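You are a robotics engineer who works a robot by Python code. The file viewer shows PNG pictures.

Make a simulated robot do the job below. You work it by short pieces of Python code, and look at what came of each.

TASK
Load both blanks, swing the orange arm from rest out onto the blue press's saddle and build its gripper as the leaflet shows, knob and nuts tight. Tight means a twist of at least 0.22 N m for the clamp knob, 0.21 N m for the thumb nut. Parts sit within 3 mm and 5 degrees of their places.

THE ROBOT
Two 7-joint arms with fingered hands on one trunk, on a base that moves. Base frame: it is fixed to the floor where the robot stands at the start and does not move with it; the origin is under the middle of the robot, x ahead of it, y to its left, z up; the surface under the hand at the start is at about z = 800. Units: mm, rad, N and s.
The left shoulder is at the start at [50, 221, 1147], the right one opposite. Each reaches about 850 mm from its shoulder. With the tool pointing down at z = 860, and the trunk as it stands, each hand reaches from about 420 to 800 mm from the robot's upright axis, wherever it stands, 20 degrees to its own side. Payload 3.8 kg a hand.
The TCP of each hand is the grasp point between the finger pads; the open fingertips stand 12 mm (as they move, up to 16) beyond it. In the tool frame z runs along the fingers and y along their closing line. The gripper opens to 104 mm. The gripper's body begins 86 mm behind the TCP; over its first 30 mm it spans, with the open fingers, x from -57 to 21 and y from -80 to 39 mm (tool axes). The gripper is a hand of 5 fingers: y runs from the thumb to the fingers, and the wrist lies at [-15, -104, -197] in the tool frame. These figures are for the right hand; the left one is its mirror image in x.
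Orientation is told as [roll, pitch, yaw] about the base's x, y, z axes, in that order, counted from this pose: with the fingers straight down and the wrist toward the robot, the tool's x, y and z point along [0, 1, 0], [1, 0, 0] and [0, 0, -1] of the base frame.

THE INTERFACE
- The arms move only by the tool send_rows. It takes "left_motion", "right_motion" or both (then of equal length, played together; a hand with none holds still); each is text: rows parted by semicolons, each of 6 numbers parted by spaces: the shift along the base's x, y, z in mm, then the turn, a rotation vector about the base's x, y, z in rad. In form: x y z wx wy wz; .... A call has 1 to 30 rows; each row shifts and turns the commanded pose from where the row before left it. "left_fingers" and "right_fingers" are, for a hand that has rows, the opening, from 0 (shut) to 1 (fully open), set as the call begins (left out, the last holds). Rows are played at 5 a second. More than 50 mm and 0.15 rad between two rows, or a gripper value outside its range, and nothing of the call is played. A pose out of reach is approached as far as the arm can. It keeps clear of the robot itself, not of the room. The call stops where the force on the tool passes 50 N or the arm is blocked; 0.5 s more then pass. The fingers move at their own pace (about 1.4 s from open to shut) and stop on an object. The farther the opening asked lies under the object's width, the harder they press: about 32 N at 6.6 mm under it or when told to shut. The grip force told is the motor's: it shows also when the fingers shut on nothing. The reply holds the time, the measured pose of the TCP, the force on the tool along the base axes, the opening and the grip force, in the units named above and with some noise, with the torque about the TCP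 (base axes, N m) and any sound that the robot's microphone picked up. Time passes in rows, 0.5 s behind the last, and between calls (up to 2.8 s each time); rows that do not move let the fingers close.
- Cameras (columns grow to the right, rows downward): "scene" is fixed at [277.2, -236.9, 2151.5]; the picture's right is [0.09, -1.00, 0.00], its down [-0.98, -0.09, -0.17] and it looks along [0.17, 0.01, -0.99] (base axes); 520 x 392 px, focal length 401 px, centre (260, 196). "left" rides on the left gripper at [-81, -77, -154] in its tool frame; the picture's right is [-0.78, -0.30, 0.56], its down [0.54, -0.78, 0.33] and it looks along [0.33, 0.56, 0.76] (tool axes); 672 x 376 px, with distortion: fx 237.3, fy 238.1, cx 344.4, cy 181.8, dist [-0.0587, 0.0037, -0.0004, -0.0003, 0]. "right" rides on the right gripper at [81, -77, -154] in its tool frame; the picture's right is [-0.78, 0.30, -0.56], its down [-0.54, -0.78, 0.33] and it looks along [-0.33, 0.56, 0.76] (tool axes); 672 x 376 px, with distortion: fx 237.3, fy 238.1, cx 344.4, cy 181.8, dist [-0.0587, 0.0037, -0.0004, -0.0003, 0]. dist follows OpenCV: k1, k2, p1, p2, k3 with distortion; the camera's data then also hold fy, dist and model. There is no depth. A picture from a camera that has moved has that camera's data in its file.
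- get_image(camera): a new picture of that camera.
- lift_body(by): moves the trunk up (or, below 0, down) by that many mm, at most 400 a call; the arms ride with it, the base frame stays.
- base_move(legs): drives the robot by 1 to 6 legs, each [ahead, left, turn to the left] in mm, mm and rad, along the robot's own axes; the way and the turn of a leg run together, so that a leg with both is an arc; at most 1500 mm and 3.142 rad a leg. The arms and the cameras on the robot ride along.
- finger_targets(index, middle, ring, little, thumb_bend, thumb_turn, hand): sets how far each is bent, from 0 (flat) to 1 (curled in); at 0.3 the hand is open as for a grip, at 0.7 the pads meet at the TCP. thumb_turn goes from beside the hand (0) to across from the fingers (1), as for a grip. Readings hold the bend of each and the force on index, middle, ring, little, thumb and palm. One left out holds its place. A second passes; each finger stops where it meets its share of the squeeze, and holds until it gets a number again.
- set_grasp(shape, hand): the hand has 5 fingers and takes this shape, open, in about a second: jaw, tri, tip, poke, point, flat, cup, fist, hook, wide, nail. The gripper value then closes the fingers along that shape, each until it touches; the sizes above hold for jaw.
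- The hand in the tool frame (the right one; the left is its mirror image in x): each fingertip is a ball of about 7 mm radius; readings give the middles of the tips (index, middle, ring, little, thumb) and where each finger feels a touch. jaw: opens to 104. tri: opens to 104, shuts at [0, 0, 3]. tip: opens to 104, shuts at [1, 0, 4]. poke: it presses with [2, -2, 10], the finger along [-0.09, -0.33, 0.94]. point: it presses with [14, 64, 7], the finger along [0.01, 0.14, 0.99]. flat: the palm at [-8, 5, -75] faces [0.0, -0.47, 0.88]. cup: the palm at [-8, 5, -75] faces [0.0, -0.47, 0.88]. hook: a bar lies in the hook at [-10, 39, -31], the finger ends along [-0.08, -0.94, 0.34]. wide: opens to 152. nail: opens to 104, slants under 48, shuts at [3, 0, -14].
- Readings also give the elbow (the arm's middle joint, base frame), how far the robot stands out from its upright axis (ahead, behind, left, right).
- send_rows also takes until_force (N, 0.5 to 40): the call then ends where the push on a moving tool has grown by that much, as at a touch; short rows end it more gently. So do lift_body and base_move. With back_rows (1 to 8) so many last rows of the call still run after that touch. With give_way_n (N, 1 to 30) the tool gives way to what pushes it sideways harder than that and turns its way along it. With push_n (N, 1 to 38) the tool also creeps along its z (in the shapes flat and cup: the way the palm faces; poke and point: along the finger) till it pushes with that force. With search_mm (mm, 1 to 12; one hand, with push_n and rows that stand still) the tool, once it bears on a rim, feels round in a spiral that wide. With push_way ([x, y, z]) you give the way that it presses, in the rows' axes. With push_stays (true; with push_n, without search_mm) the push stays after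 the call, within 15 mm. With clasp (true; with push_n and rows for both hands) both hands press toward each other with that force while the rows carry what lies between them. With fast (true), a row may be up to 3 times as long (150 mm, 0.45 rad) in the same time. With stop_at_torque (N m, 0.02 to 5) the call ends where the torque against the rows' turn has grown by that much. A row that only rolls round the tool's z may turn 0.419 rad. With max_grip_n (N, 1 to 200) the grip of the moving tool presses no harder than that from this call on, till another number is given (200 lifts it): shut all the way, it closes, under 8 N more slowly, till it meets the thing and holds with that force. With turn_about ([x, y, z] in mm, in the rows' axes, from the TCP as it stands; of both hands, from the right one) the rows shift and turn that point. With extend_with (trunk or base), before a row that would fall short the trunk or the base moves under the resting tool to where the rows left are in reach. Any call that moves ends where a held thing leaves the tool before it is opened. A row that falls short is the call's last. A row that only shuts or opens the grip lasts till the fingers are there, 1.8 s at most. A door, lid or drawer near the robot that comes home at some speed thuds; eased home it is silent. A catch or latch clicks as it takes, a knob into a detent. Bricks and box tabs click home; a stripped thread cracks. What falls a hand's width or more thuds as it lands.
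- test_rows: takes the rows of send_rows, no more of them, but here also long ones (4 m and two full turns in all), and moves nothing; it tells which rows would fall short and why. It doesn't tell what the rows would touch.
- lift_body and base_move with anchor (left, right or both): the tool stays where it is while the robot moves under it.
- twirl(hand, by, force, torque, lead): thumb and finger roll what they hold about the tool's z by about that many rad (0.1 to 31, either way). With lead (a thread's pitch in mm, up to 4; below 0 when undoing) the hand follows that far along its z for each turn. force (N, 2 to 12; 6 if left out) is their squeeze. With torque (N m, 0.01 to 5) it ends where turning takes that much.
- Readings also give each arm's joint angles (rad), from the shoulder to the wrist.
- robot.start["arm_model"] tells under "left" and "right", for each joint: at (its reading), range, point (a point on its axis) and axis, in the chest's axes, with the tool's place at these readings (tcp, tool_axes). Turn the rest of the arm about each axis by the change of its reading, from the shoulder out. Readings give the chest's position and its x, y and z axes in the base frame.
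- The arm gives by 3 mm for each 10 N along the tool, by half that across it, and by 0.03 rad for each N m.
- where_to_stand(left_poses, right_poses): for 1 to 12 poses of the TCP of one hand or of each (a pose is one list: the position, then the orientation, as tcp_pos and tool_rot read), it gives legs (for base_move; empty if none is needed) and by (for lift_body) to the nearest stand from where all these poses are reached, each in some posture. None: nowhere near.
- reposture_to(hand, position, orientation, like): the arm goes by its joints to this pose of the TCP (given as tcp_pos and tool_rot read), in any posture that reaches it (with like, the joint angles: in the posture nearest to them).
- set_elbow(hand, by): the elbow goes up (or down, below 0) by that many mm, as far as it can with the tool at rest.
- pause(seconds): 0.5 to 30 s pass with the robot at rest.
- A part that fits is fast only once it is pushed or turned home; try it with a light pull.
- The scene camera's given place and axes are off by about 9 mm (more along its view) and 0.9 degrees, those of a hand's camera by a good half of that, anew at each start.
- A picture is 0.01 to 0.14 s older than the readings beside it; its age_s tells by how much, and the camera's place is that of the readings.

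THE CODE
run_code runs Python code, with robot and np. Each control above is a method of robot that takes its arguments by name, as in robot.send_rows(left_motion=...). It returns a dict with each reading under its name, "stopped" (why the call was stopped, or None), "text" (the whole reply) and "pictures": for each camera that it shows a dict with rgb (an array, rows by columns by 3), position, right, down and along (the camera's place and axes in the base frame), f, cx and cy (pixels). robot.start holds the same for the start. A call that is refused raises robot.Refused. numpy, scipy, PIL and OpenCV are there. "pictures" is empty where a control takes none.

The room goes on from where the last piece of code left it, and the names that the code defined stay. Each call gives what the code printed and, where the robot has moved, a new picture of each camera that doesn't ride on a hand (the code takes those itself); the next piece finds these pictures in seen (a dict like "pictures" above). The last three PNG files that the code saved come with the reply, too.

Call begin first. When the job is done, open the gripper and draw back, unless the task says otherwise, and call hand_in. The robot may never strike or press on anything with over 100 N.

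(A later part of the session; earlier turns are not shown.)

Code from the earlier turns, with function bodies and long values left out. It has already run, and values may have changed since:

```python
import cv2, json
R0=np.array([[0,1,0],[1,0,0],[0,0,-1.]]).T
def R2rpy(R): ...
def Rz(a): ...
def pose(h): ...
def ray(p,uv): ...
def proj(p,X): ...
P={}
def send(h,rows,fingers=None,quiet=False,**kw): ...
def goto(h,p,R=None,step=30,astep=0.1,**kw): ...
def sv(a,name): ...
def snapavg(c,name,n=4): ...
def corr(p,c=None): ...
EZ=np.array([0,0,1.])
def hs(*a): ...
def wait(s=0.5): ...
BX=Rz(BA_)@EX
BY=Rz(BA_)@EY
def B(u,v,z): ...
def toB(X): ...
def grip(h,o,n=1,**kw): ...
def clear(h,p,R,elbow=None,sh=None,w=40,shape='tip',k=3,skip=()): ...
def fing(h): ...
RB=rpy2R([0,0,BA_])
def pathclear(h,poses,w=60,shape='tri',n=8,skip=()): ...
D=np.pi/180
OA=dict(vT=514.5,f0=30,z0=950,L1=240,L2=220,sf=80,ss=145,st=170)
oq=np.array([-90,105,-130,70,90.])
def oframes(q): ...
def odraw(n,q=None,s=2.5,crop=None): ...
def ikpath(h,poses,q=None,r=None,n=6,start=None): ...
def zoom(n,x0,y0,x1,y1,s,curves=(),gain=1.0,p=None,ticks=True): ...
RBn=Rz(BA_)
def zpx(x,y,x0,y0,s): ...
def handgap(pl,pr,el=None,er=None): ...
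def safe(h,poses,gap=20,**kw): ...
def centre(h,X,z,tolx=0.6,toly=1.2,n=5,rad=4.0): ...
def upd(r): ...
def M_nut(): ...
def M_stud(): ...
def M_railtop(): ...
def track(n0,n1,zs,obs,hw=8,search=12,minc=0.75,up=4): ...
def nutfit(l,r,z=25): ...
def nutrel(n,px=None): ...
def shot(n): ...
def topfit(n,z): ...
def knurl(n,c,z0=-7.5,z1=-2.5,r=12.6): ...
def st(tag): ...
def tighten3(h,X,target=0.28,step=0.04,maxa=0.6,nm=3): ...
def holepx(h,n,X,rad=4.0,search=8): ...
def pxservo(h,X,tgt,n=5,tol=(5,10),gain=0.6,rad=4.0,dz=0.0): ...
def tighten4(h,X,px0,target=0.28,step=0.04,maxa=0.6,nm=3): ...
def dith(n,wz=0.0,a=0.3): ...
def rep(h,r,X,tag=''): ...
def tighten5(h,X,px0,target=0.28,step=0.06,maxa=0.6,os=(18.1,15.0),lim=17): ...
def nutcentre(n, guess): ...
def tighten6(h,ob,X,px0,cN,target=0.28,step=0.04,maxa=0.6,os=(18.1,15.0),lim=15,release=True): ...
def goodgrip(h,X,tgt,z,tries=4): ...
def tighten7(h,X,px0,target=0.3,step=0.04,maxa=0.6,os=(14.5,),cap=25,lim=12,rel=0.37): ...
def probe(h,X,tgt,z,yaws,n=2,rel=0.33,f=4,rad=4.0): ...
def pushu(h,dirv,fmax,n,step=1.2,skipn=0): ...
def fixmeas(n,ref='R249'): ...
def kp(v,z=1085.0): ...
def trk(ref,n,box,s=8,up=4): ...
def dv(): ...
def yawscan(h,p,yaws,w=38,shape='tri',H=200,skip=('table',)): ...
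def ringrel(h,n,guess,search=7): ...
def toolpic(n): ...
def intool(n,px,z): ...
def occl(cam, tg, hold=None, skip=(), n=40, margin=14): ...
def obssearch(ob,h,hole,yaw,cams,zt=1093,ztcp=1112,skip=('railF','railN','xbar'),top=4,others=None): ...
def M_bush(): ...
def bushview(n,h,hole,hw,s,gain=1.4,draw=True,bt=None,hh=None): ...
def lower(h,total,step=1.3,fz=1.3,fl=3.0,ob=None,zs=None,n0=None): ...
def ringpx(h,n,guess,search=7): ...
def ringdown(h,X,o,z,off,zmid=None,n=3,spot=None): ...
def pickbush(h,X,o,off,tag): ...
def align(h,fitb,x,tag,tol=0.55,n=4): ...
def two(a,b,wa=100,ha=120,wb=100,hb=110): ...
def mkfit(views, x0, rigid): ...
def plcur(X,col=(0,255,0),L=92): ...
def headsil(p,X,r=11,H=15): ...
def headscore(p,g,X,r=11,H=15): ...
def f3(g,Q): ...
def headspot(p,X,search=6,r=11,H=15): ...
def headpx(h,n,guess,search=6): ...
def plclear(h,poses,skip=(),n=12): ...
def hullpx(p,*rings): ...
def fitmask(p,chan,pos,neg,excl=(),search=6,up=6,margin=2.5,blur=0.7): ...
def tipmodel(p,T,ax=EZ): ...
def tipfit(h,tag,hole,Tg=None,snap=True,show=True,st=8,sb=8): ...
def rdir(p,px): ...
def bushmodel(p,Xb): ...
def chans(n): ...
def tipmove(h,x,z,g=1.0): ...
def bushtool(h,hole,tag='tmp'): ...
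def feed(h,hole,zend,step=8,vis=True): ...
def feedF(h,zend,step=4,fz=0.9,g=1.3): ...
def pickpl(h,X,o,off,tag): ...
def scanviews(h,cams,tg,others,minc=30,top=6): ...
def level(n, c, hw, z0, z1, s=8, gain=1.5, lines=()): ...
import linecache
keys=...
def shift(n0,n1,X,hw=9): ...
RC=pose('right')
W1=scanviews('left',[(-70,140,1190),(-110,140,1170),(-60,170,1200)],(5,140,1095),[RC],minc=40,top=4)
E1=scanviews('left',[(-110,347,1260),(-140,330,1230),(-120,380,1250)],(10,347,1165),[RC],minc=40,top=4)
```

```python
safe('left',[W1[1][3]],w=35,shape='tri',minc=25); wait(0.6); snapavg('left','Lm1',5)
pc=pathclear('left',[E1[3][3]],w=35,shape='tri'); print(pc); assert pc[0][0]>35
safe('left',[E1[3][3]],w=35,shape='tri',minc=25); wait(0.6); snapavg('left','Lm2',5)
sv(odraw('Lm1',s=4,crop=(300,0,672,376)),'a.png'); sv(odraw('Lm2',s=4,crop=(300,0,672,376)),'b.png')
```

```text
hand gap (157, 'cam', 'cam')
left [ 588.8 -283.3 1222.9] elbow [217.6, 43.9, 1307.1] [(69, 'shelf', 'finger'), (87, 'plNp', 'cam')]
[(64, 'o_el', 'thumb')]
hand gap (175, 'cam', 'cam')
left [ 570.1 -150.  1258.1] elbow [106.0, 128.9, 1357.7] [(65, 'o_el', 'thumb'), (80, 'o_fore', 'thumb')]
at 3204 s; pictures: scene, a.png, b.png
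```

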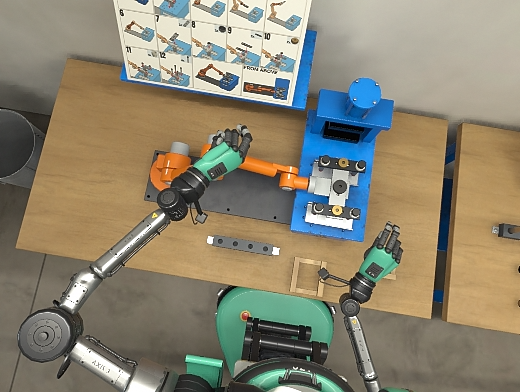

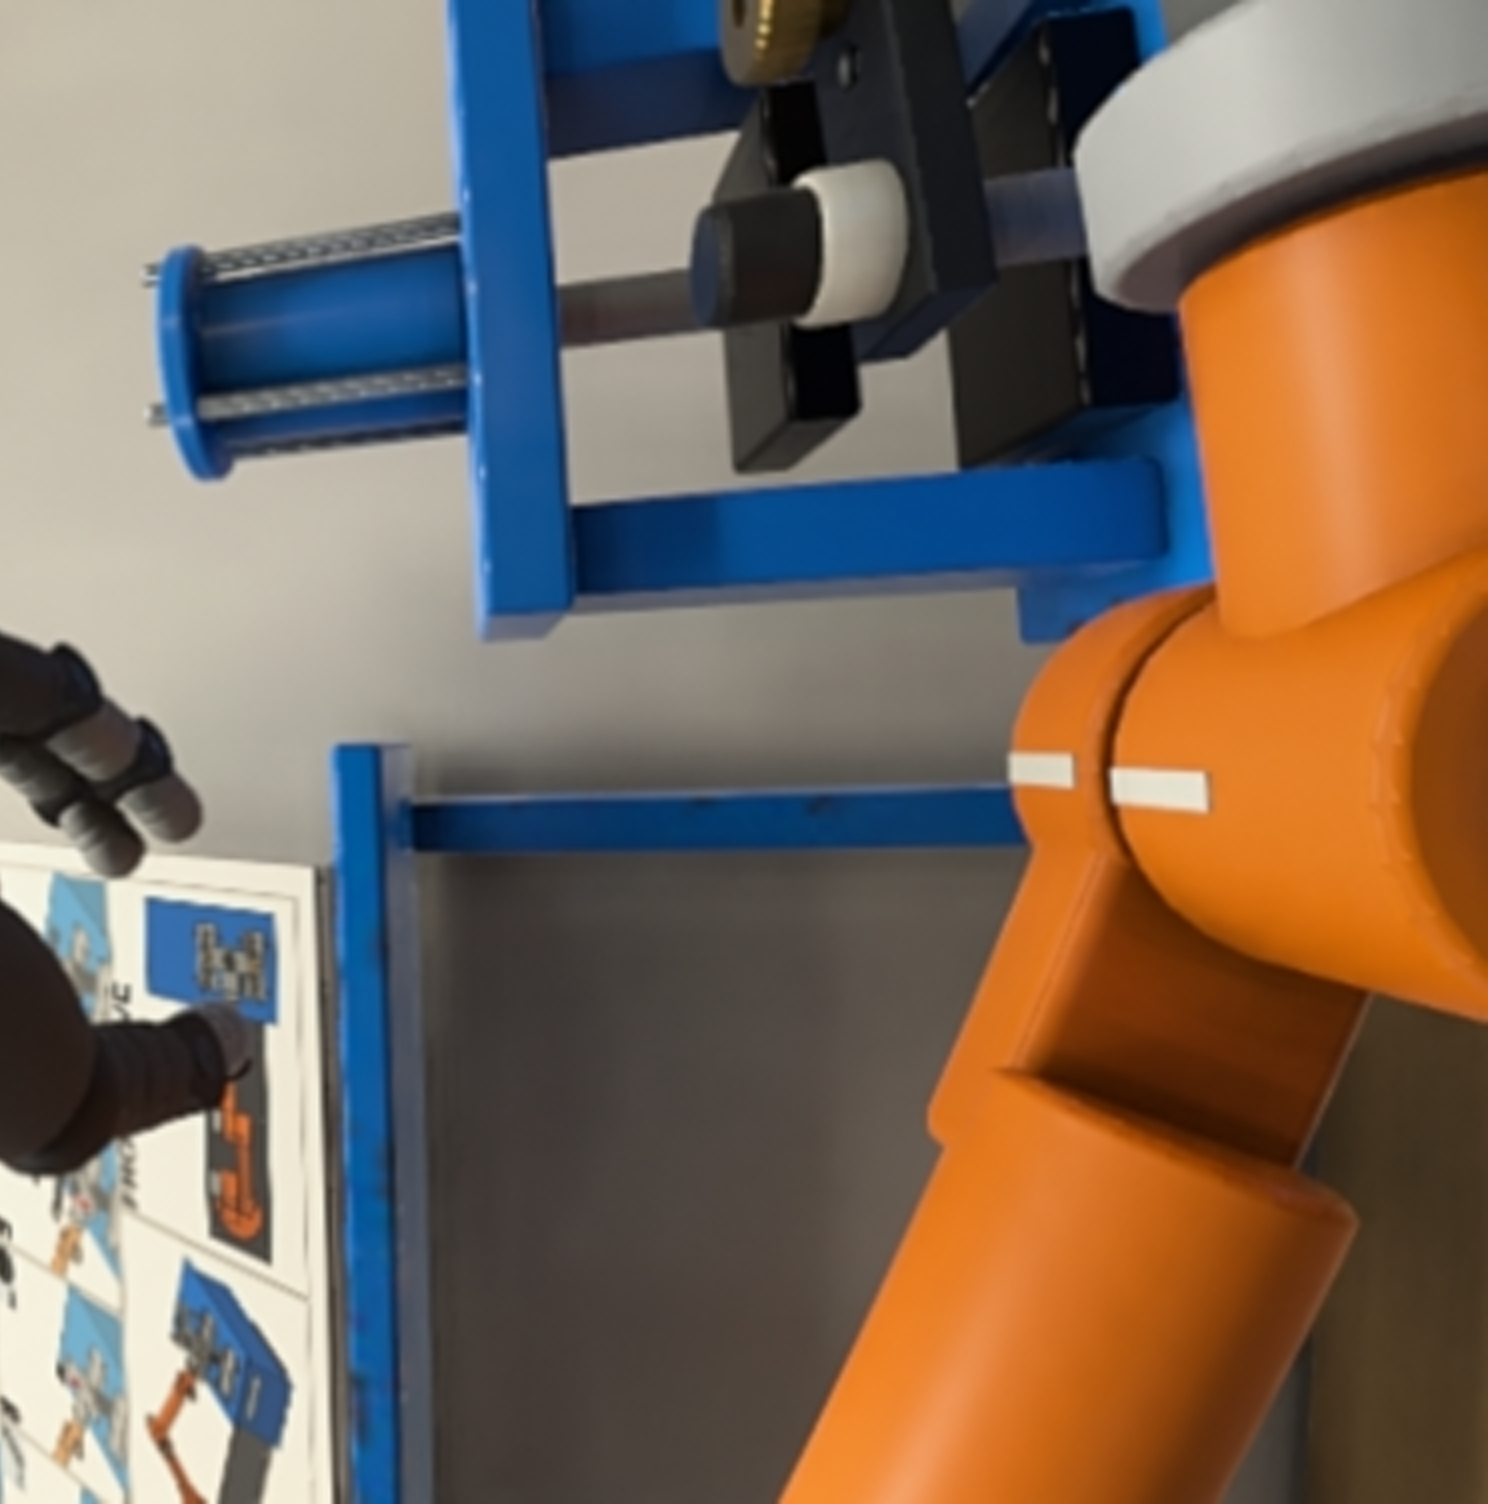

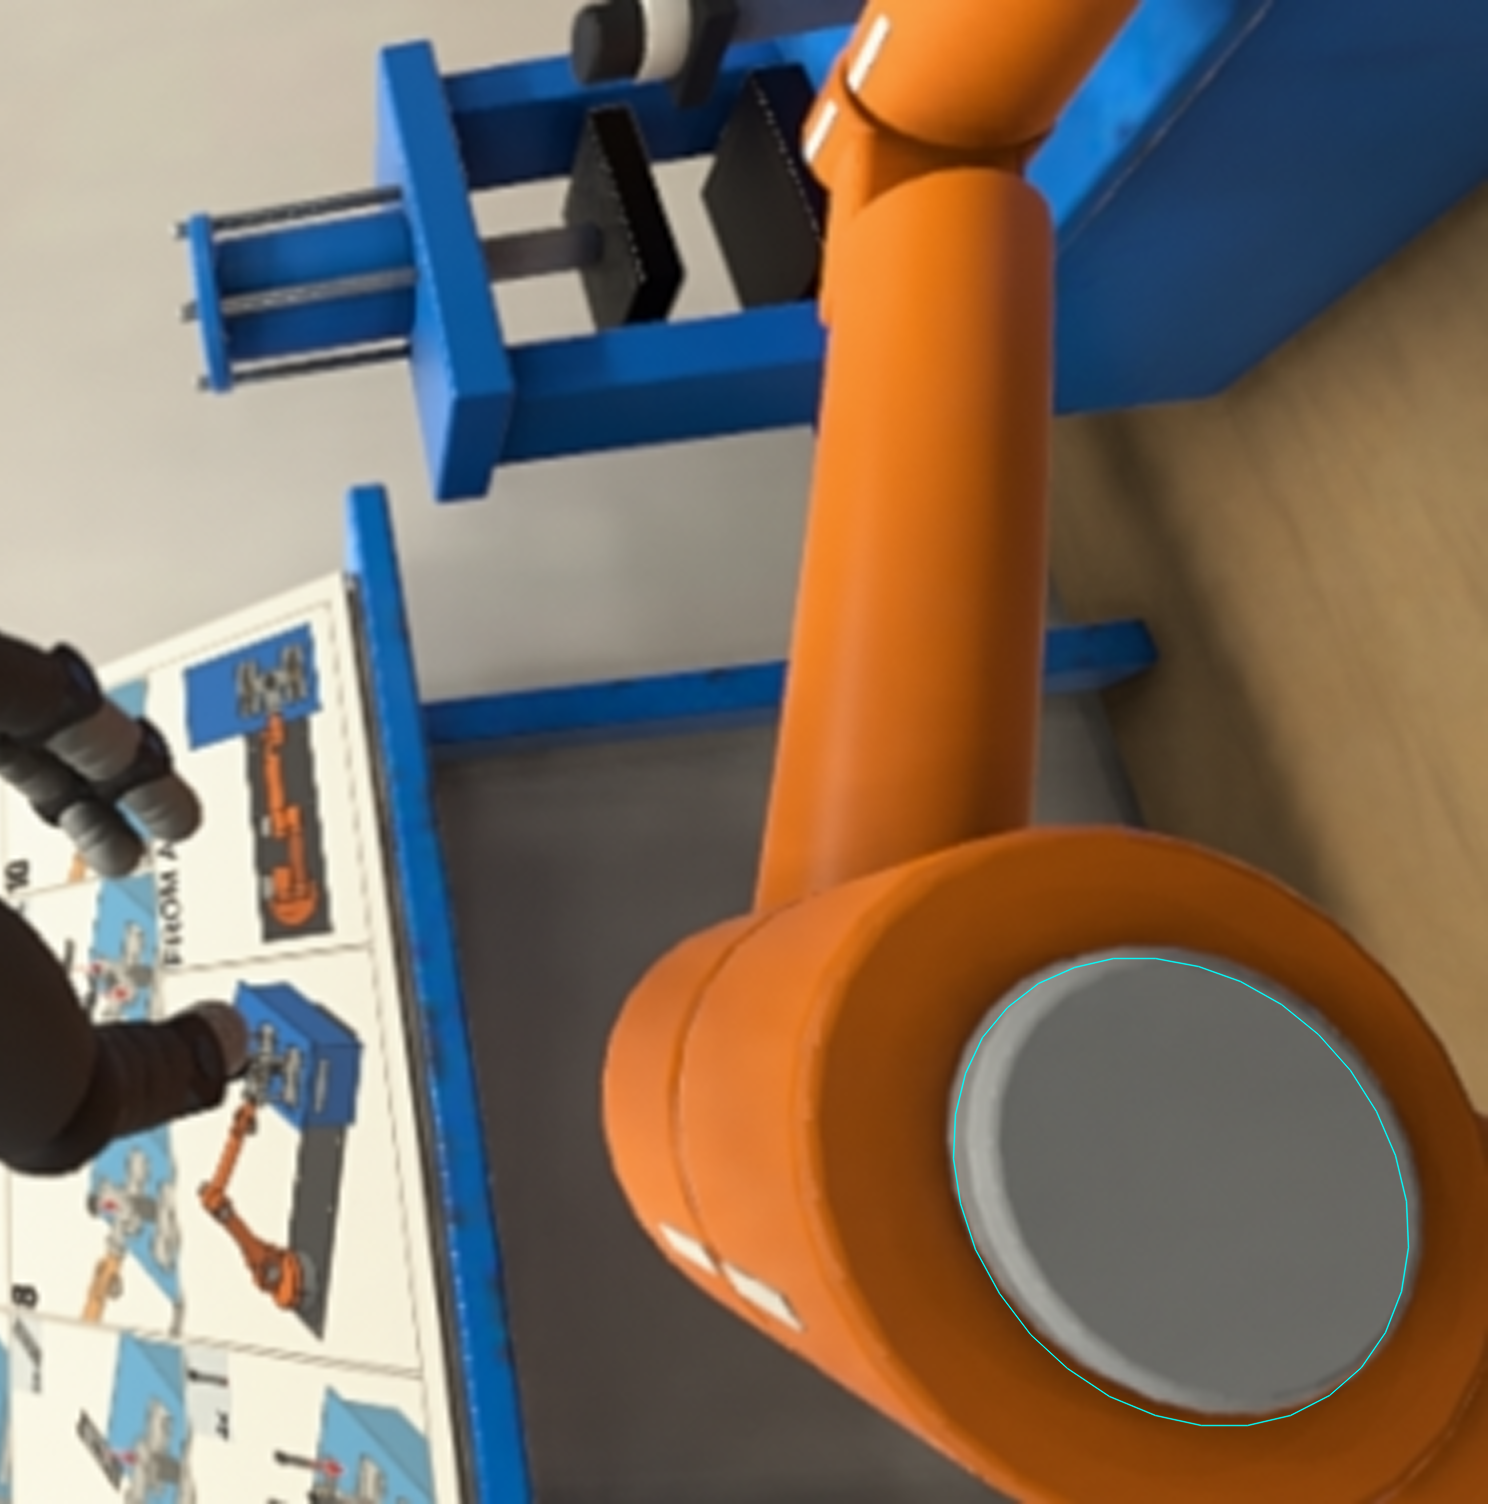

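```python
def ucirc(u,r,c=(141.0,1067.0)): return np.array([B(u,c[0]+r*np.cos(a),c[1]+r*np.sin(a)) for a in np.linspace(0,2*np.pi,49)])
def wcur(): return [(ucirc(-22,26),(0,255,0)),(ucirc(-27,16),(0,255,255)),(ucirc(20,26),(255,0,255)),(ucirc(40,26),(255,255,0))]
def ovl(n,box,s,cur,gain=1.1):
    im=zoom(n,*box,s,gain=gain,ticks=False).copy(); p=corr(n)
    for c,col in cur: cv2.polylines(im,[np.round((proj(p,c)-box[:2]+0.5)*s-0.5).astype(np.int32)],False,col,1)
    return im
sv(hs(ovl('Lm1',(520,110,672,300),5,wcur()),ovl('Lp3k',(220,260,330,350),10,wcur())),'a.png')
```

```text
at 3204 s; pictures: a.png
```

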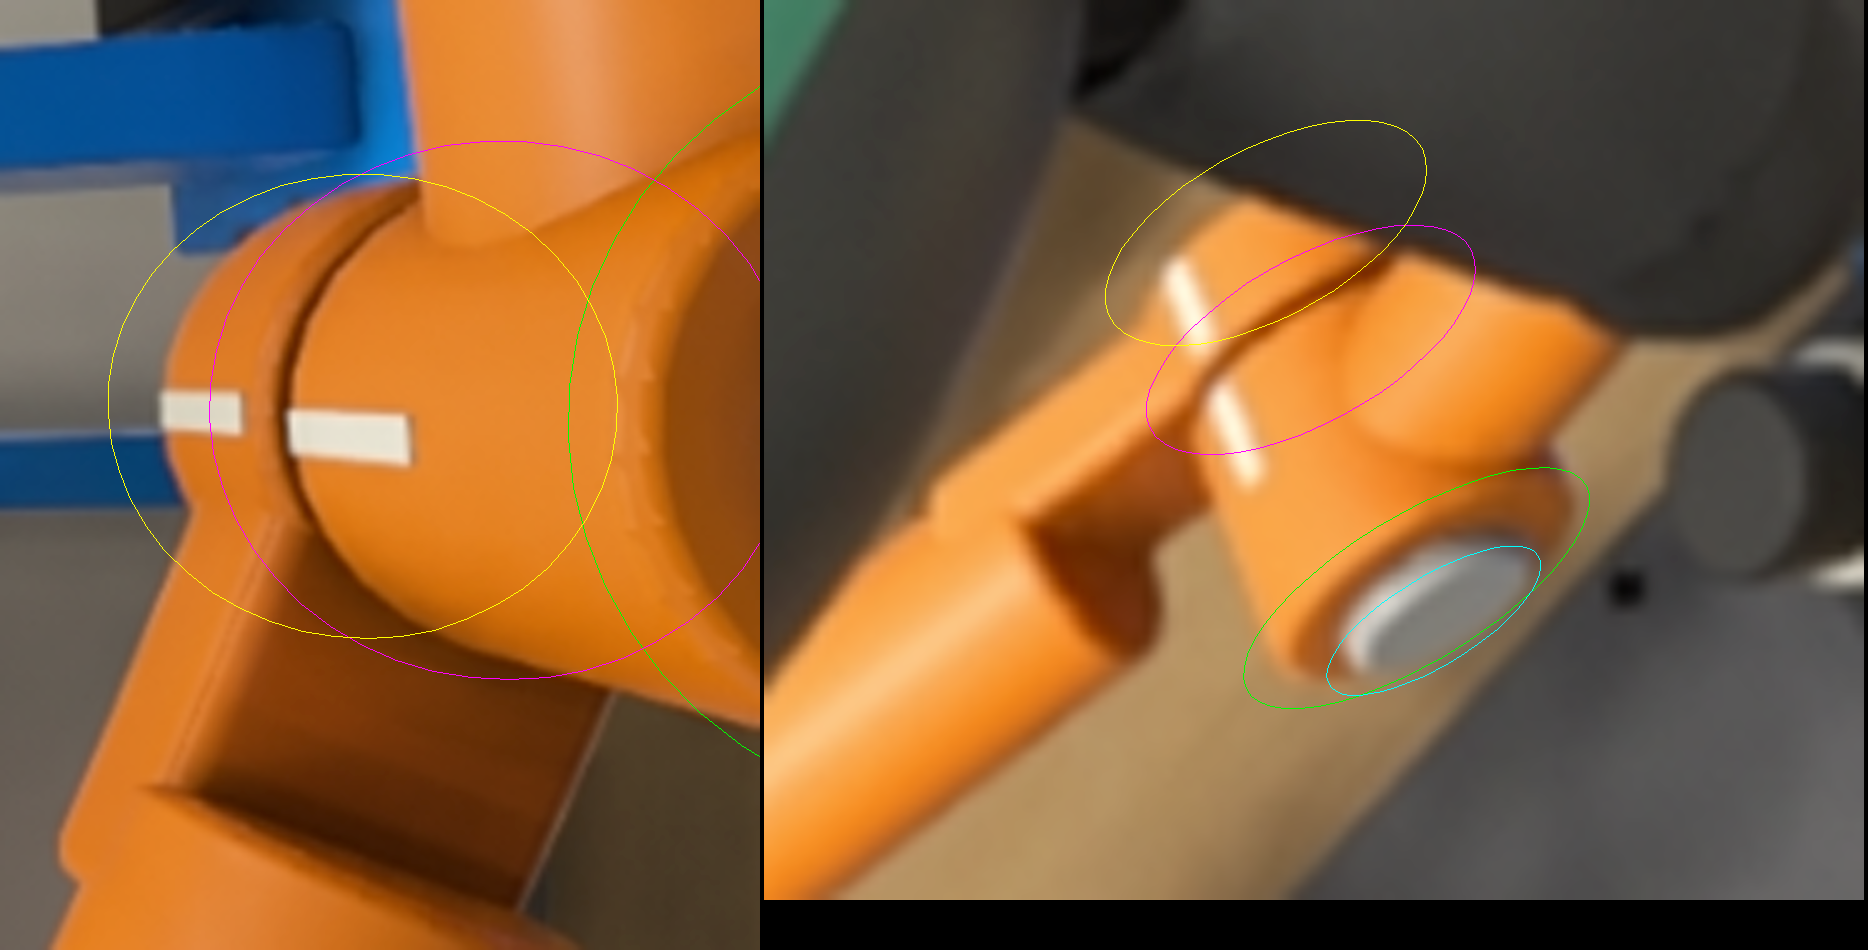

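```python
def tri2(obs):
    A=np.zeros((3,3)); b=np.zeros(3); rs=[]
    for n,px in obs:
        o,d=ray(corr(n),px); M=np.eye(3)-np.outer(d,d); A+=M; b+=M@o; rs.append((o,d))
    X=np.linalg.solve(A,b); return X,[round(np.linalg.norm(np.cross(X-o,d)),2) for o,d in rs]
for a,b in (((162,409),(411,260)),((241,415),(443,352)),((288,432),(453,385)),((410,440),(491,486))):
    X,e=tri2([('Lm1',zpx(*a,520,110,5)),('Lp3k',zpx(*b,220,260,10))]); print(toB(X),e)
snapavg('right','Rq0',8)
sv(zoom('Rq0',0,0,320,240,6,gain=1.3),'a.png')
```

```text
[  34.1   140.09 1089.43] [np.float64(0.83), np.float64(0.83)]
[  17.99  140.2  1090.19] [np.float64(1.01), np.float64(1.01)]
[  13.62  141.83 1088.8 ] [np.float64(0.82), np.float64(0.82)]
[  -2.97  141.76 1089.21] [np.float64(0.93), np.float64(0.93)]
at 3204 s; pictures: a.png
```

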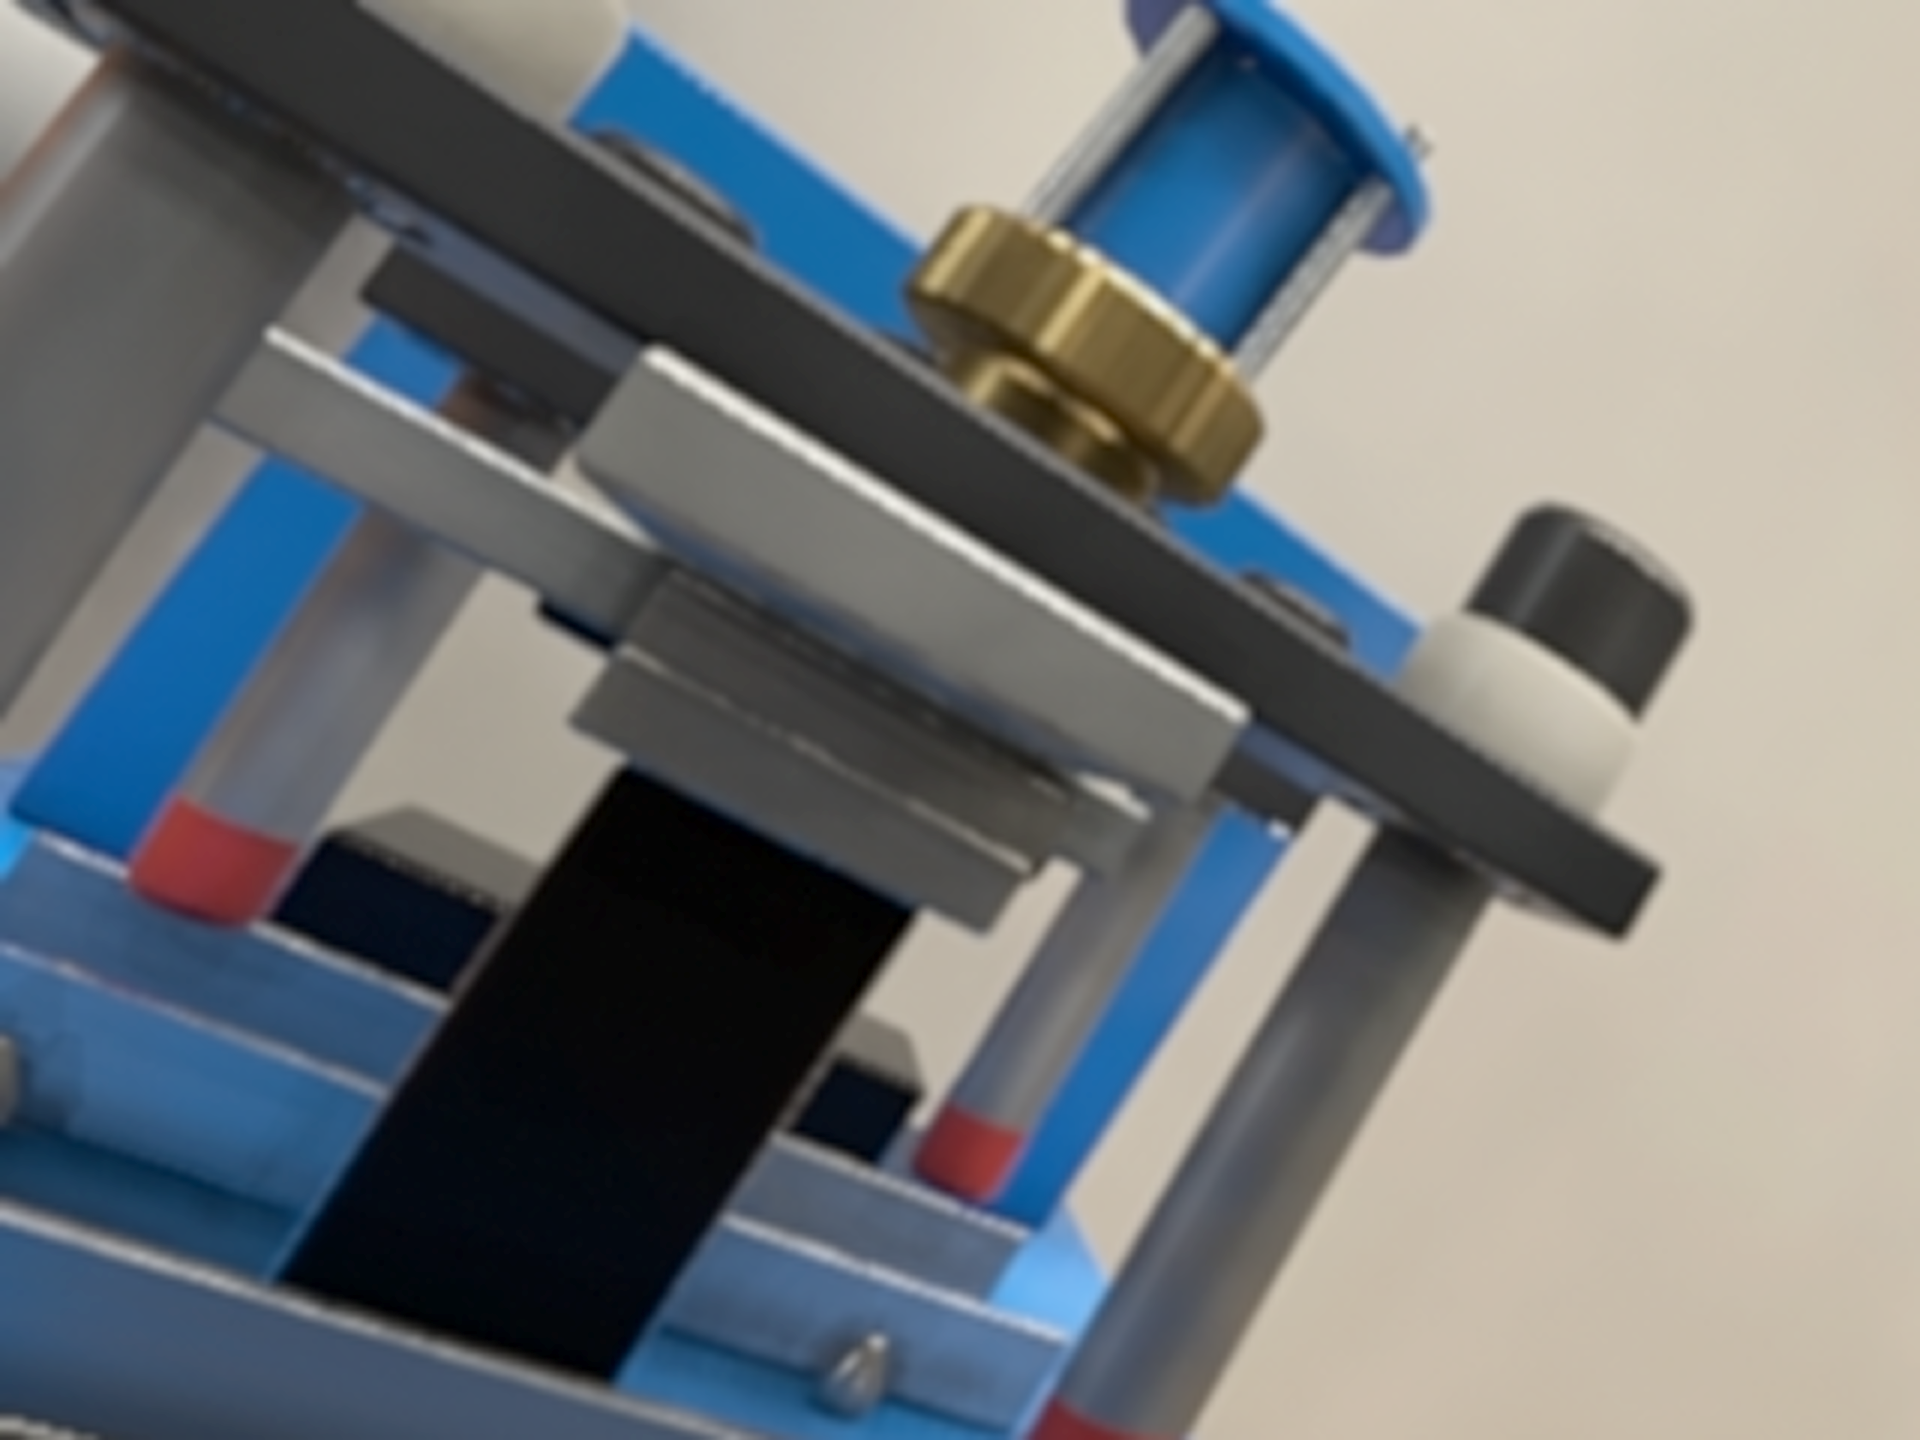

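```python
ZQ=(0,0,6)
MOV=[(-80.15,(1650,880)),(-80.15,(1620,925)),(-85,(655,355)),(-85,(1240,715)),(51.15,(372,290)),(-65.65,(1660,600)),(-65.65,(945,255))]
STA=[(-31,(580,720)),(-31,(985,922)),(-31,(625,765)),(35,(855,1375)),(205,(1400,225)),(175,(345,835))]
def onu(p,px,u):
    o,d=ray(p,px); o_=toB(o); d_=RBn.T@d; return o_+d_*(u-o_[0])/d_[0]
def tr1(n0,n1,px,hw=7,search=16,up=6):
    c=zpx(*px,*ZQ); a=P[n0]['rgb'].astype(np.float32); b=P[n1]['rgb'].astype(np.float32); x,y=np.round(c).astype(int)
    A=cv2.resize(a[y-hw:y+hw+1,x-hw:x+hw+1],None,fx=up,fy=up,interpolation=cv2.INTER_CUBIC); Bq=cv2.resize(b[y-hw-search:y+hw+search+1,x-hw-search:x+hw+search+1],None,fx=up,fy=up,interpolation=cv2.INTER_CUBIC)
    _,mx,_,loc=cv2.minMaxLoc(cv2.matchTemplate(Bq,A,cv2.TM_CCOEFF_NORMED)); return mx,c,np.array(loc)/up-search
def platepose(n='Rq1',ref='Rq0',snap=True,verbose=False):
    if snap: snapavg('right',n,4)
    p=corr(ref); st=[tr1(ref,n,px,search=5) for u,px in STA]; d0=np.median([d for m,c,d in st if m>0.85],axis=0); A=[];b=[];sc=[]
    for u,px in MOV:
        m,c,d=tr1(ref,n,px); sc.append(round(m,2))
        if m<0.85: continue
        X0=onu(p,c,u); X1=onu(p,c+d-d0,u); w=1/(1+(u+220)/135*0.5)
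        A+=[np.array([1,0,X0[2]-1061,0])*w,np.array([0,1,-(X0[1]-20),u])*w]; b+=list((X1-X0)[1:]*w)
    A.append([0,0,0,8]); b.append(0); x=np.linalg.lstsq(np.array(A),np.array(b),rcond=None)[0]; res=np.abs(np.array(A)@x-b).max()
    wv,wz=x[0]+x[2]*6,x[1]-x[2]*121; dq=np.linalg.solve([[-121.4,75.2],[344.4,206.7]],[-wv,wz])/D
    print('plate dv %.2f lift at saddle edge %.2f pitch %+.2f (now %.2f) roll %.2f | wrist pt dv %.1f dz %.1f | shoulder %+.2f elbow %+.2f wrist %+.2f | res %.2f'%(x[0],x[1],x[2]/D,PITCH0+x[2]/D,x[3]/D,wv,wz,dq[0],dq[1],x[2]/D-dq.sum(),res),sc if verbose or min(sc)<0.85 else '')
    return x,dq
p=corr('Rq0'); L=lambda u,px:onu(p,zpx(*px,*ZQ),u)
for nm,u,a,b in (('bar top',-85,(655,345),(1248,712)),('rail top',-80.15,(355,0),(1660,868)),('plate top',-24,(270,330),(1150,812)),('saddle bottom',-31,(570,720),(985,935))):
    A_,B_=L(u,a),L(u,b); print(nm,A_,B_,'pitch %.2f'%np.degrees(np.arctan2(B_[2]-A_[2],A_[1]-B_[1])))
PITCH0=2.4; platepose(verbose=True)
for yaw in (-0.06,):
    Rw=RB.copy(); tw=B(6.5,144,1071)
    ps=[(B(-20,200,1230),Rz(-0.4)@R0),(tw+EZ*90,Rw),(tw+EZ*50,Rw)]
    q,pts,mm=ikpath('left',ps+[(tw,Rw)]); print(mm,pts[3],pathclear('left',ps,w=80,shape='tri'),clear('left',tw,Rw,pts[3],pts[1],w=80,shape='jaw',k=6),handgap((tw,Rw),pose('right')))
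```

```text
bar top [ -85.     24.38 1079.24] [ -85.    -19.18 1080.8 ] pitch 2.05
rail top [ -80.15   47.34 1087.47] [ -80.15  -61.07 1091.76] pitch 2.26
plate top [ -24.     53.94 1067.6 ] [ -24.    -27.45 1071.06] pitch 2.43
saddle bottom [ -31.     19.89 1050.21] [ -31.    -19.47 1049.89] pitch -0.46
plate dv 0.00 lift at saddle edge 0.00 pitch +0.00 (now 2.40) roll 0.00 | wrist pt dv 0.0 dz 0.0 | shoulder +0.00 elbow +0.00 wrist +0.00 | res 0.00 [1.0, 1.0, 1.0, 1.0, 1.0, 1.0, 1.0]
0.20977764835874257 [ 243.96  -58.59 1433.04] [(56, 'o_el', 'thumb'), (67, 'o_fore', 'finger'), (33, 'o_fore', 'knuckle')] [(1, 'o_wr', 'finger'), (9, 'o_fore', 'finger'), (25, 'o_link', 'thumb'), (63, 'o_fl', 'thumb'), (65, 'railF', 'finger'), (67, 'plFp', 'finger')] (182, 'cam', 'finger')
at 3204 s; pictures: none, as the robot has not moved
```

```python
h='left'; FO=oframes([0,55,-76.5,24,0]); WR=B(0,141.5,1067)
zt=-FO['n2']; yt=BX.copy(); Rw=np.array([np.cross(yt,zt),yt,zt]).T
tw=WR+BX*6.5-FO['d2']*3-FO['n2']*2
print(R2rpy(Rw),toB(tw))
ps=[(B(-20,200,1240),Rz(-0.4)@R0),(tw-zt*90,Rw),(tw-zt*45,Rw)]
q,pts,mm=ikpath('left',ps+[(tw,Rw)]); print(mm,pts[3],pathclear('left',ps,w=80,shape='jaw'),clear('left',tw,Rw,pts[3],pts[1],w=80,shape='jaw',k=6,skip=('o_wr',)),handgap((tw,Rw),pose('right')))
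```

```text
[ 0.38  0.   -0.06] [   6.5   145.02 1066.24]
0.13804975507220663 [ 251.06 -139.11 1441.52] [(57, 'o_el', 'thumb'), (55, 'plFp', 'finger'), (24, 'o_wr', 'finger')] [(11, 'o_fore', 'finger'), (23, 'o_link', 'thumb'), (47, 'o_fl', 'thumb'), (49, 'plFp', 'finger'), (49, 'railF', 'finger'), (50, 'plNp', 'thumb')] (120, 'cam', 'finger')
at 3204 s; pictures: none, as the robot has not moved
```

```python
safe('left',[ps[0]],w=35,shape='tri',minc=25)
upd(robot.set_grasp(shape='jaw',hand='left')); grip('left',0.78,n=3,max_grip_n=5)
safe('left',ps[1:],w=82,shape='jaw',minc=10); wait(0.6); fing('left')
snapavg('left','Lw0',4)
def wcur(): return [(ucirc(-19,22,(141.5,1067)),(0,255,0)),(ucirc(-22,14.5,(141.5,1067)),(0,255,255)),(ucirc(16,22,(141.5,1067)),(255,0,255)),(ucirc(35,22,(141.5,1067)),(255,255,0))]
sv(ovl('Lw0',(240,100,480,340),5,wcur()),'a.png'); platepose()
```

```text
hand gap (293, 'cam', 'cam')
left [ 498.5 -246.7 1239.5] elbow [179.2, 46.9, 1444.4] [(117, 'o_fore', 'finger'), (128, 'o_el', 'knuckle')]
hand gap (128, 'cam', 'finger')
left [ 519.4 -338.1 1150.3] elbow [249.9, -120.4, 1446.4] [(55, 'plFp', 'finger'), (63, 'plNp', 'thumb')]
left [ 520.8 -320.6 1107.1] elbow [260.5, -106.7, 1412.4] [(23, 'o_wr', 'finger'), (33, 'o_fore', 'finger')]
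left w 82.1 g 0.1 ff [0.0, 0.0, 0.0, 0.1, 0.0, 0.0] tips [[-6.0, 47.5, 4.2], [11.6, 47.2, 4.7], [27.1, 48.2, -0.1], [42.2, 48.3, -13.7], [0.8, -49.1, 3.6]] F [-0.22, -0.01, -0.31] M [-0.02, -0.03, -0.03]
plate dv 0.11 lift at saddle edge 0.06 pitch -0.06 (now 2.34) roll -0.03 | wrist pt dv 0.1 dz 0.2 | shoulder +0.04 elbow -0.02 wrist -0.08 | res 0.05
at 3213 s; pictures: scene, a.png
```

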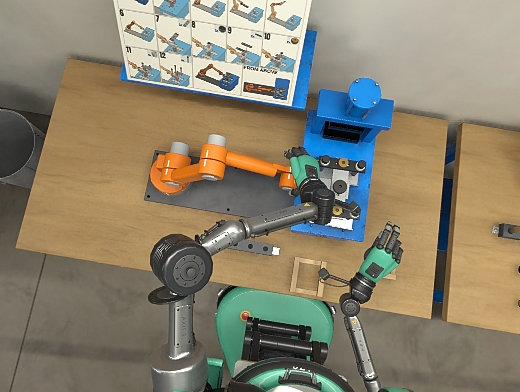

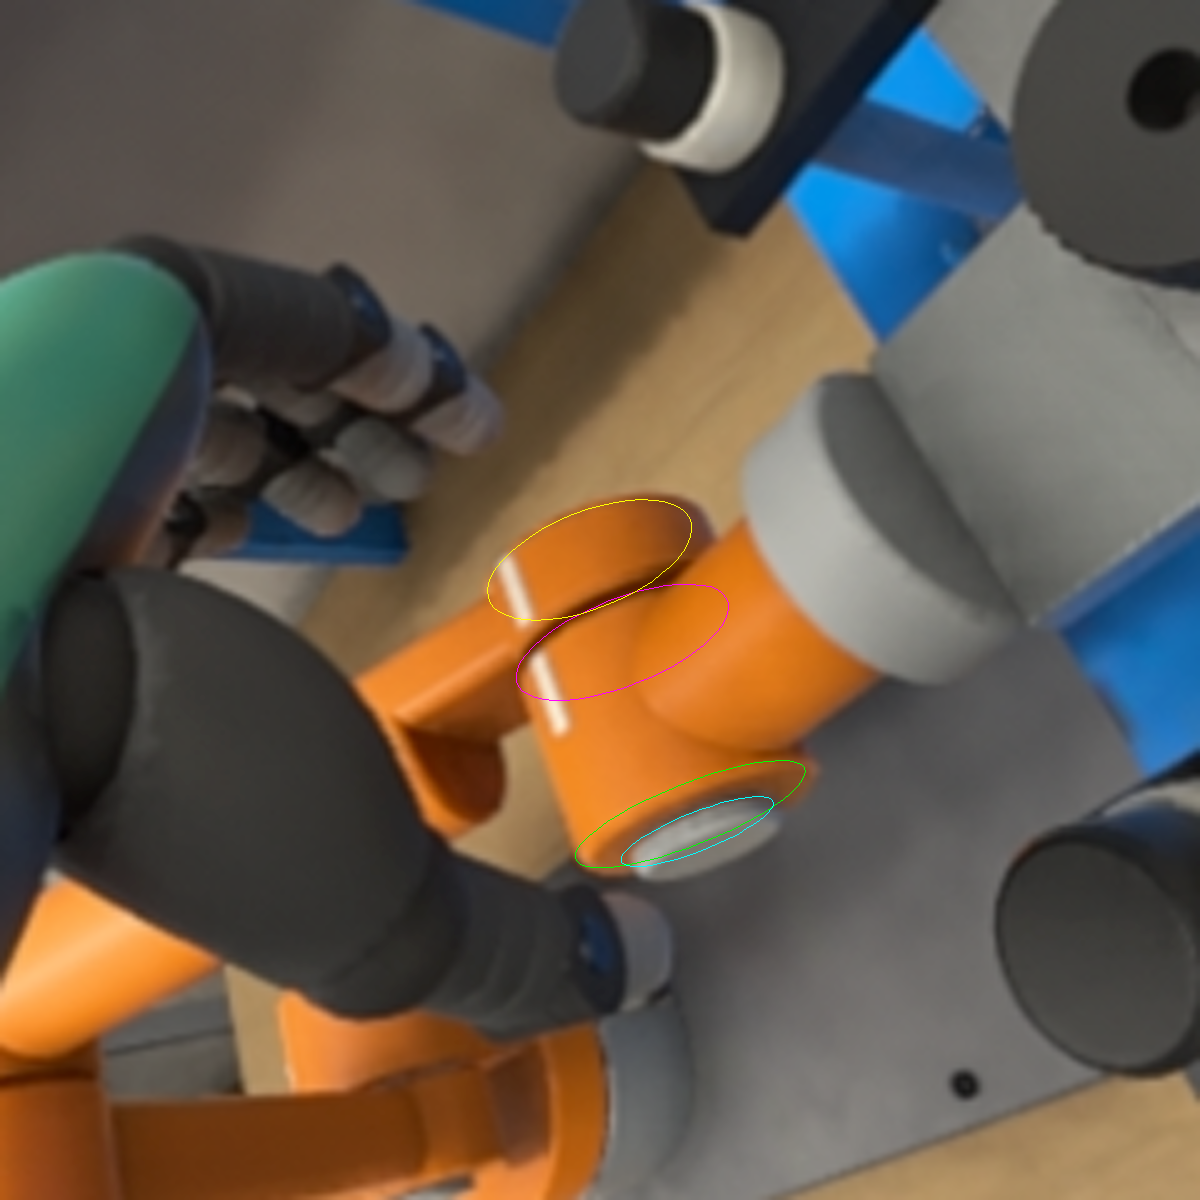

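```python
tw=WR+BX*4.5-FO['d2']*2.5-FO['n2']*1
r=goto('left',tw,Rw,step=5,until_force=3); wait(0.6); fing('left')
assert not r['stopped']
def cancel_u(tol=1.3,n=4):
    for i in range(n):
        r=wait(0.6); f=np.array(r['left_mean force'])@BX
        if abs(f)<tol: break
        send('left',[np.r_[BX*float(np.clip(f*0.4,-1.5,1.5)),0,0,0]],quiet=True)
    return r
grip('left',0.66,n=2,max_grip_n=3)
for g in (3,5,8):
    r=grip('left',0.0,n=2,max_grip_n=g); r=cancel_u(); fing('left')
snapavg('left','Lw1',4); sv(ovl('Lw1',(240,100,480,340),5,[]),'a.png'); platepose()
```

```text
t=3215.5 left pos [518.9, -304.3, 1066.8] rot [0.375, 0.0, -0.055] F [0.8, 0.5, -0.2] M [-0.02, 0.03, 0.01] w 82.1 g 0.1 stop: None left joints allow a turn about the tool's z of=[2.094, -1.571]
left w 82.1 g 0.0 ff [0.1, 0.0, 0.0, 0.0, 0.1, 0.1] tips [[-6.0, 47.5, 4.2], [11.6, 47.2, 4.7], [27.1, 48.2, -0.1], [42.2, 48.3, -13.7], [0.8, -49.1, 3.6]] F [0.11, -0.12, 0.17] M [-0.01, 0.05, -0.04]
left w 59.2 g 2.9 ff [1.3, 0.8, 0.7, 0.1, 2.9, 0.0] tips [[-6.4, 35.5, 3.9], [12.2, 36.7, 3.8], [28.2, 35.3, 1.9], [42.1, 34.9, -12.2], [0.0, -38.0, 2.7]] F [0.41, -0.25, 0.29] M [-0.01, 0.0, -0.01] left_touch=[[-6.2, 30.9, 4.1], [11.0, 30.8, 3.8], [28.6, 28.9, 1.2], None, [-0.4, -31.0, 3.5]]
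left w 58.3 g 5.2 ff [2.2, 1.7, 0.6, 0.1, 4.6, 0.0] tips [[-6.4, 35.5, 3.9], [12.0, 35.8, 4.0], [26.9, 35.4, 0.9], [42.1, 34.9, -12.2], [0.1, -36.6, 2.7]] F [-0.27, 0.28, 0.34] M [0.01, 0.0, -0.02] left_touch=[[-5.8, 30.7, 4.1], [10.6, 31.2, 3.5], [27.3, 28.8, 1.5], None, [0.5, -31.5, 2.3]]
left w 57.0 g 8.5 ff [4.4, 2.4, 1.1, 0.0, 7.7, 0.1] tips [[-6.6, 36.8, 4.2], [12.0, 35.8, 4.0], [26.8, 33.6, 1.1], [42.1, 34.9, -12.2], [0.1, -36.6, 2.7]] F [0.09, 0.47, -0.18] M [-0.02, 0.04, -0.03] left_touch=[[-6.2, 30.4, 4.4], [10.4, 31.2, 4.6], [27.0, 29.7, 1.0], None, [0.2, -30.4, 3.2]]
plate dv 0.10 lift at saddle edge 0.16 pitch +0.05 (now 2.45) roll 0.04 | wrist pt dv 0.1 dz 0.1 | shoulder +0.03 elbow -0.03 wrist +0.05 | res 0.10
at 3223 s; pictures: scene, a.png
```

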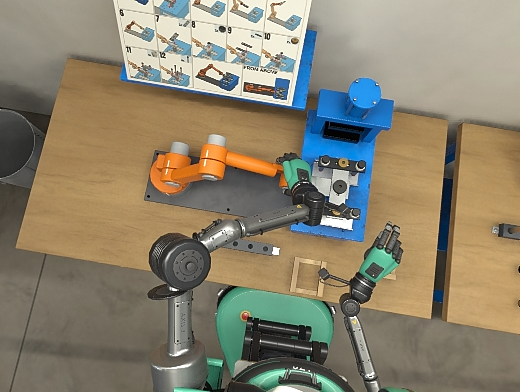

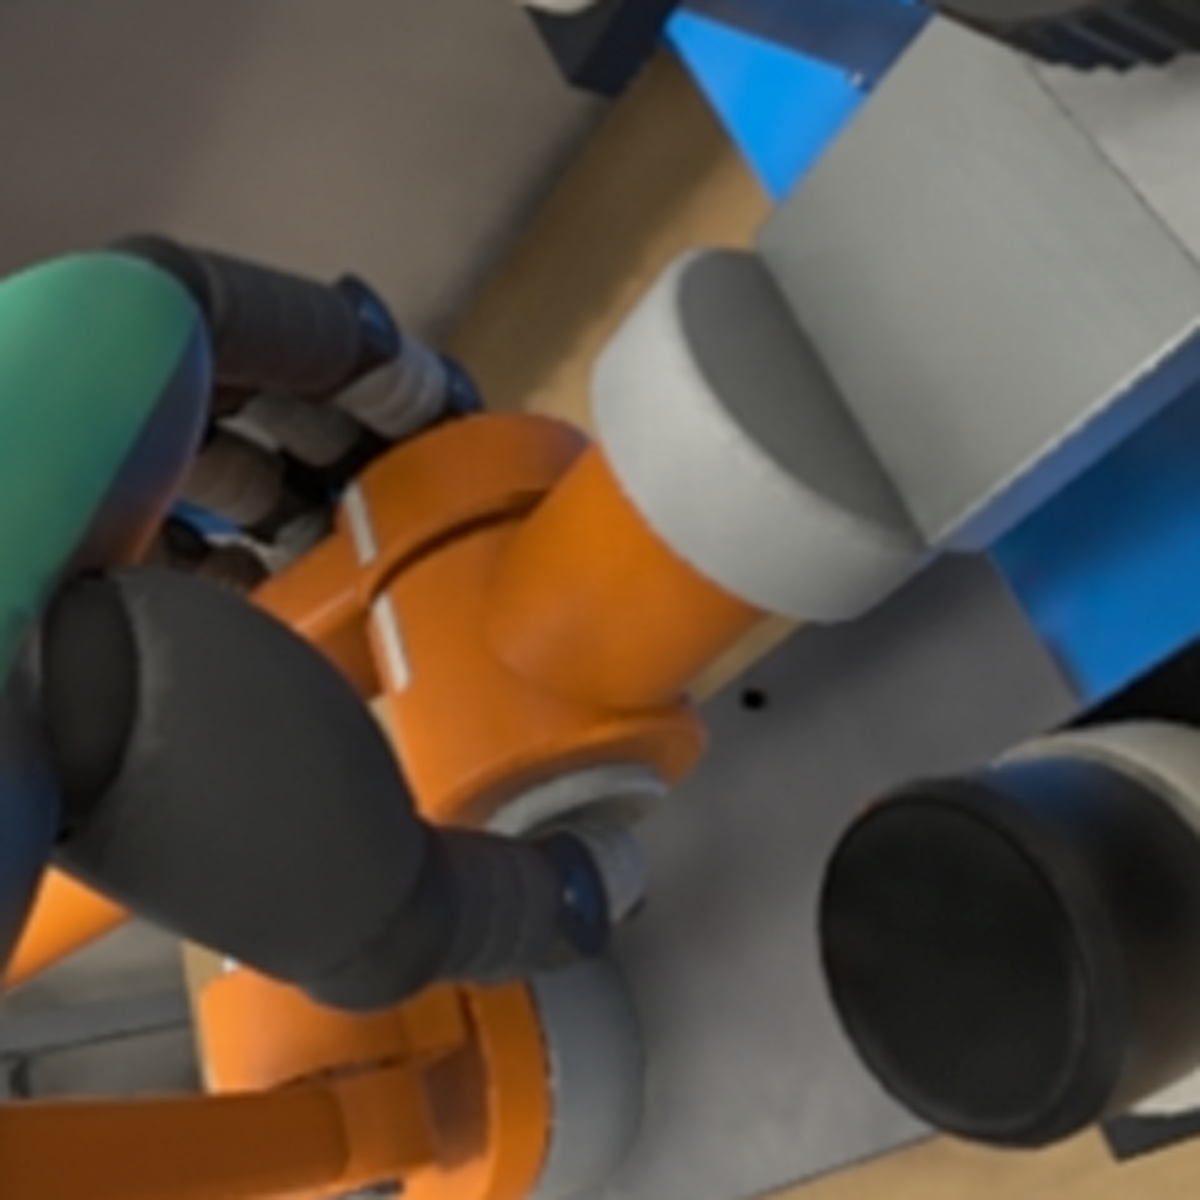

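```python
for g in (13,19,25,32):
    r=grip('left',0.0,n=2,max_grip_n=g); r=cancel_u(); 
fing('left'); platepose()
fdir=-BY; AL=np.radians(62); pdir=fdir*np.cos(AL)+EZ*np.sin(AL); qdir=fdir*np.sin(AL)-EZ*np.cos(AL); TOT=0
def pull(d,side=0.0):
    global TOT
    r=send('left',[np.r_[(pdir*d+qdir*side)/2,0,0,0]]*2,quiet=True); s=r['stopped']; TOT+=d; r=wait(0.6); Fv=-np.array(r['left_mean force'])
    print('cmd %.1f push: along %.1f across %.1f u %.1f'%(TOT,Fv@pdir,Fv@qdir,Fv@BX),'ff',r['left_finger forces'],'w',r['left_width'],'touch',[t_ for t_ in r.get('left_touch',[]) if t_][-1:],s or '')
    x,dq=platepose()
    if abs(Fv@BX)>2 and not s: send('left',[np.r_[-BX*float(np.clip(Fv@BX*0.35,-1.2,1.2)),0,0,0]],quiet=True)
    return Fv,x,dq,s
for d in (2,2,2):
    Fv,x,dq,s=pull(d)
    if s or np.linalg.norm(Fv)>25: break
```

```text
left w 48.8 g 32.2 ff [14.9, 8.1, 3.8, 2.3, 30.5, 0.0] tips [[-4.7, 34.9, 4.3], [10.9, 35.0, 3.9], [26.4, 33.6, -0.5], [43.3, 33.5, -12.4], [-0.9, -36.6, 3.1]] F [-0.99, 0.03, -0.04] M [-0.04, 0.18, -0.18] left_touch=[[-4.2, 31.1, 4.0], [11.0, 30.4, 3.2], [26.8, 29.9, -0.2], [43.4, 29.0, -11.6], [-1.1, -31.0, 2.8]]
plate dv 0.14 lift at saddle edge 0.18 pitch +0.01 (now 2.41) roll 0.01 | wrist pt dv 0.1 dz 0.1 | shoulder +0.05 elbow -0.03 wrist +0.00 | res 0.09 
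cmd 2.0 push: along 2.8 across -0.1 u 1.4 ff [14.9, 7.8, 3.7, 2.3, 30.4, 0.1] w 48.4 touch [[-0.6, -30.9, 3.0]] 
plate dv 0.08 lift at saddle edge 0.06 pitch -0.01 (now 2.39) roll 0.00 | wrist pt dv 0.1 dz 0.1 | shoulder +0.02 elbow -0.02 wrist -0.01 | res 0.06 
cmd 4.0 push: along 6.8 across -0.3 u 2.1 ff [14.8, 7.5, 3.9, 2.4, 30.9, 0.0] w 47.9 touch [[-0.6, -31.3, 3.1]] 
plate dv -0.00 lift at saddle edge 0.06 pitch -0.03 (now 2.37) roll -0.06 | wrist pt dv -0.0 dz 0.1 | shoulder +0.01 elbow +0.02 wrist -0.06 | res 0.04 
cmd 6.0 push: along 8.0 across 0.4 u 0.4 ff [16.1, 7.9, 4.5, 2.7, 31.7, 0.0] w 47.3 touch [[0.1, -31.3, 3.4]] 
plate dv -0.14 lift at saddle edge 0.11 pitch -0.10 (now 2.30) roll -0.09 | wrist pt dv -0.2 dz 0.3 | shoulder -0.01 elbow +0.10 wrist -0.20 | res 0.10
at 3232 s; pictures: scene
```

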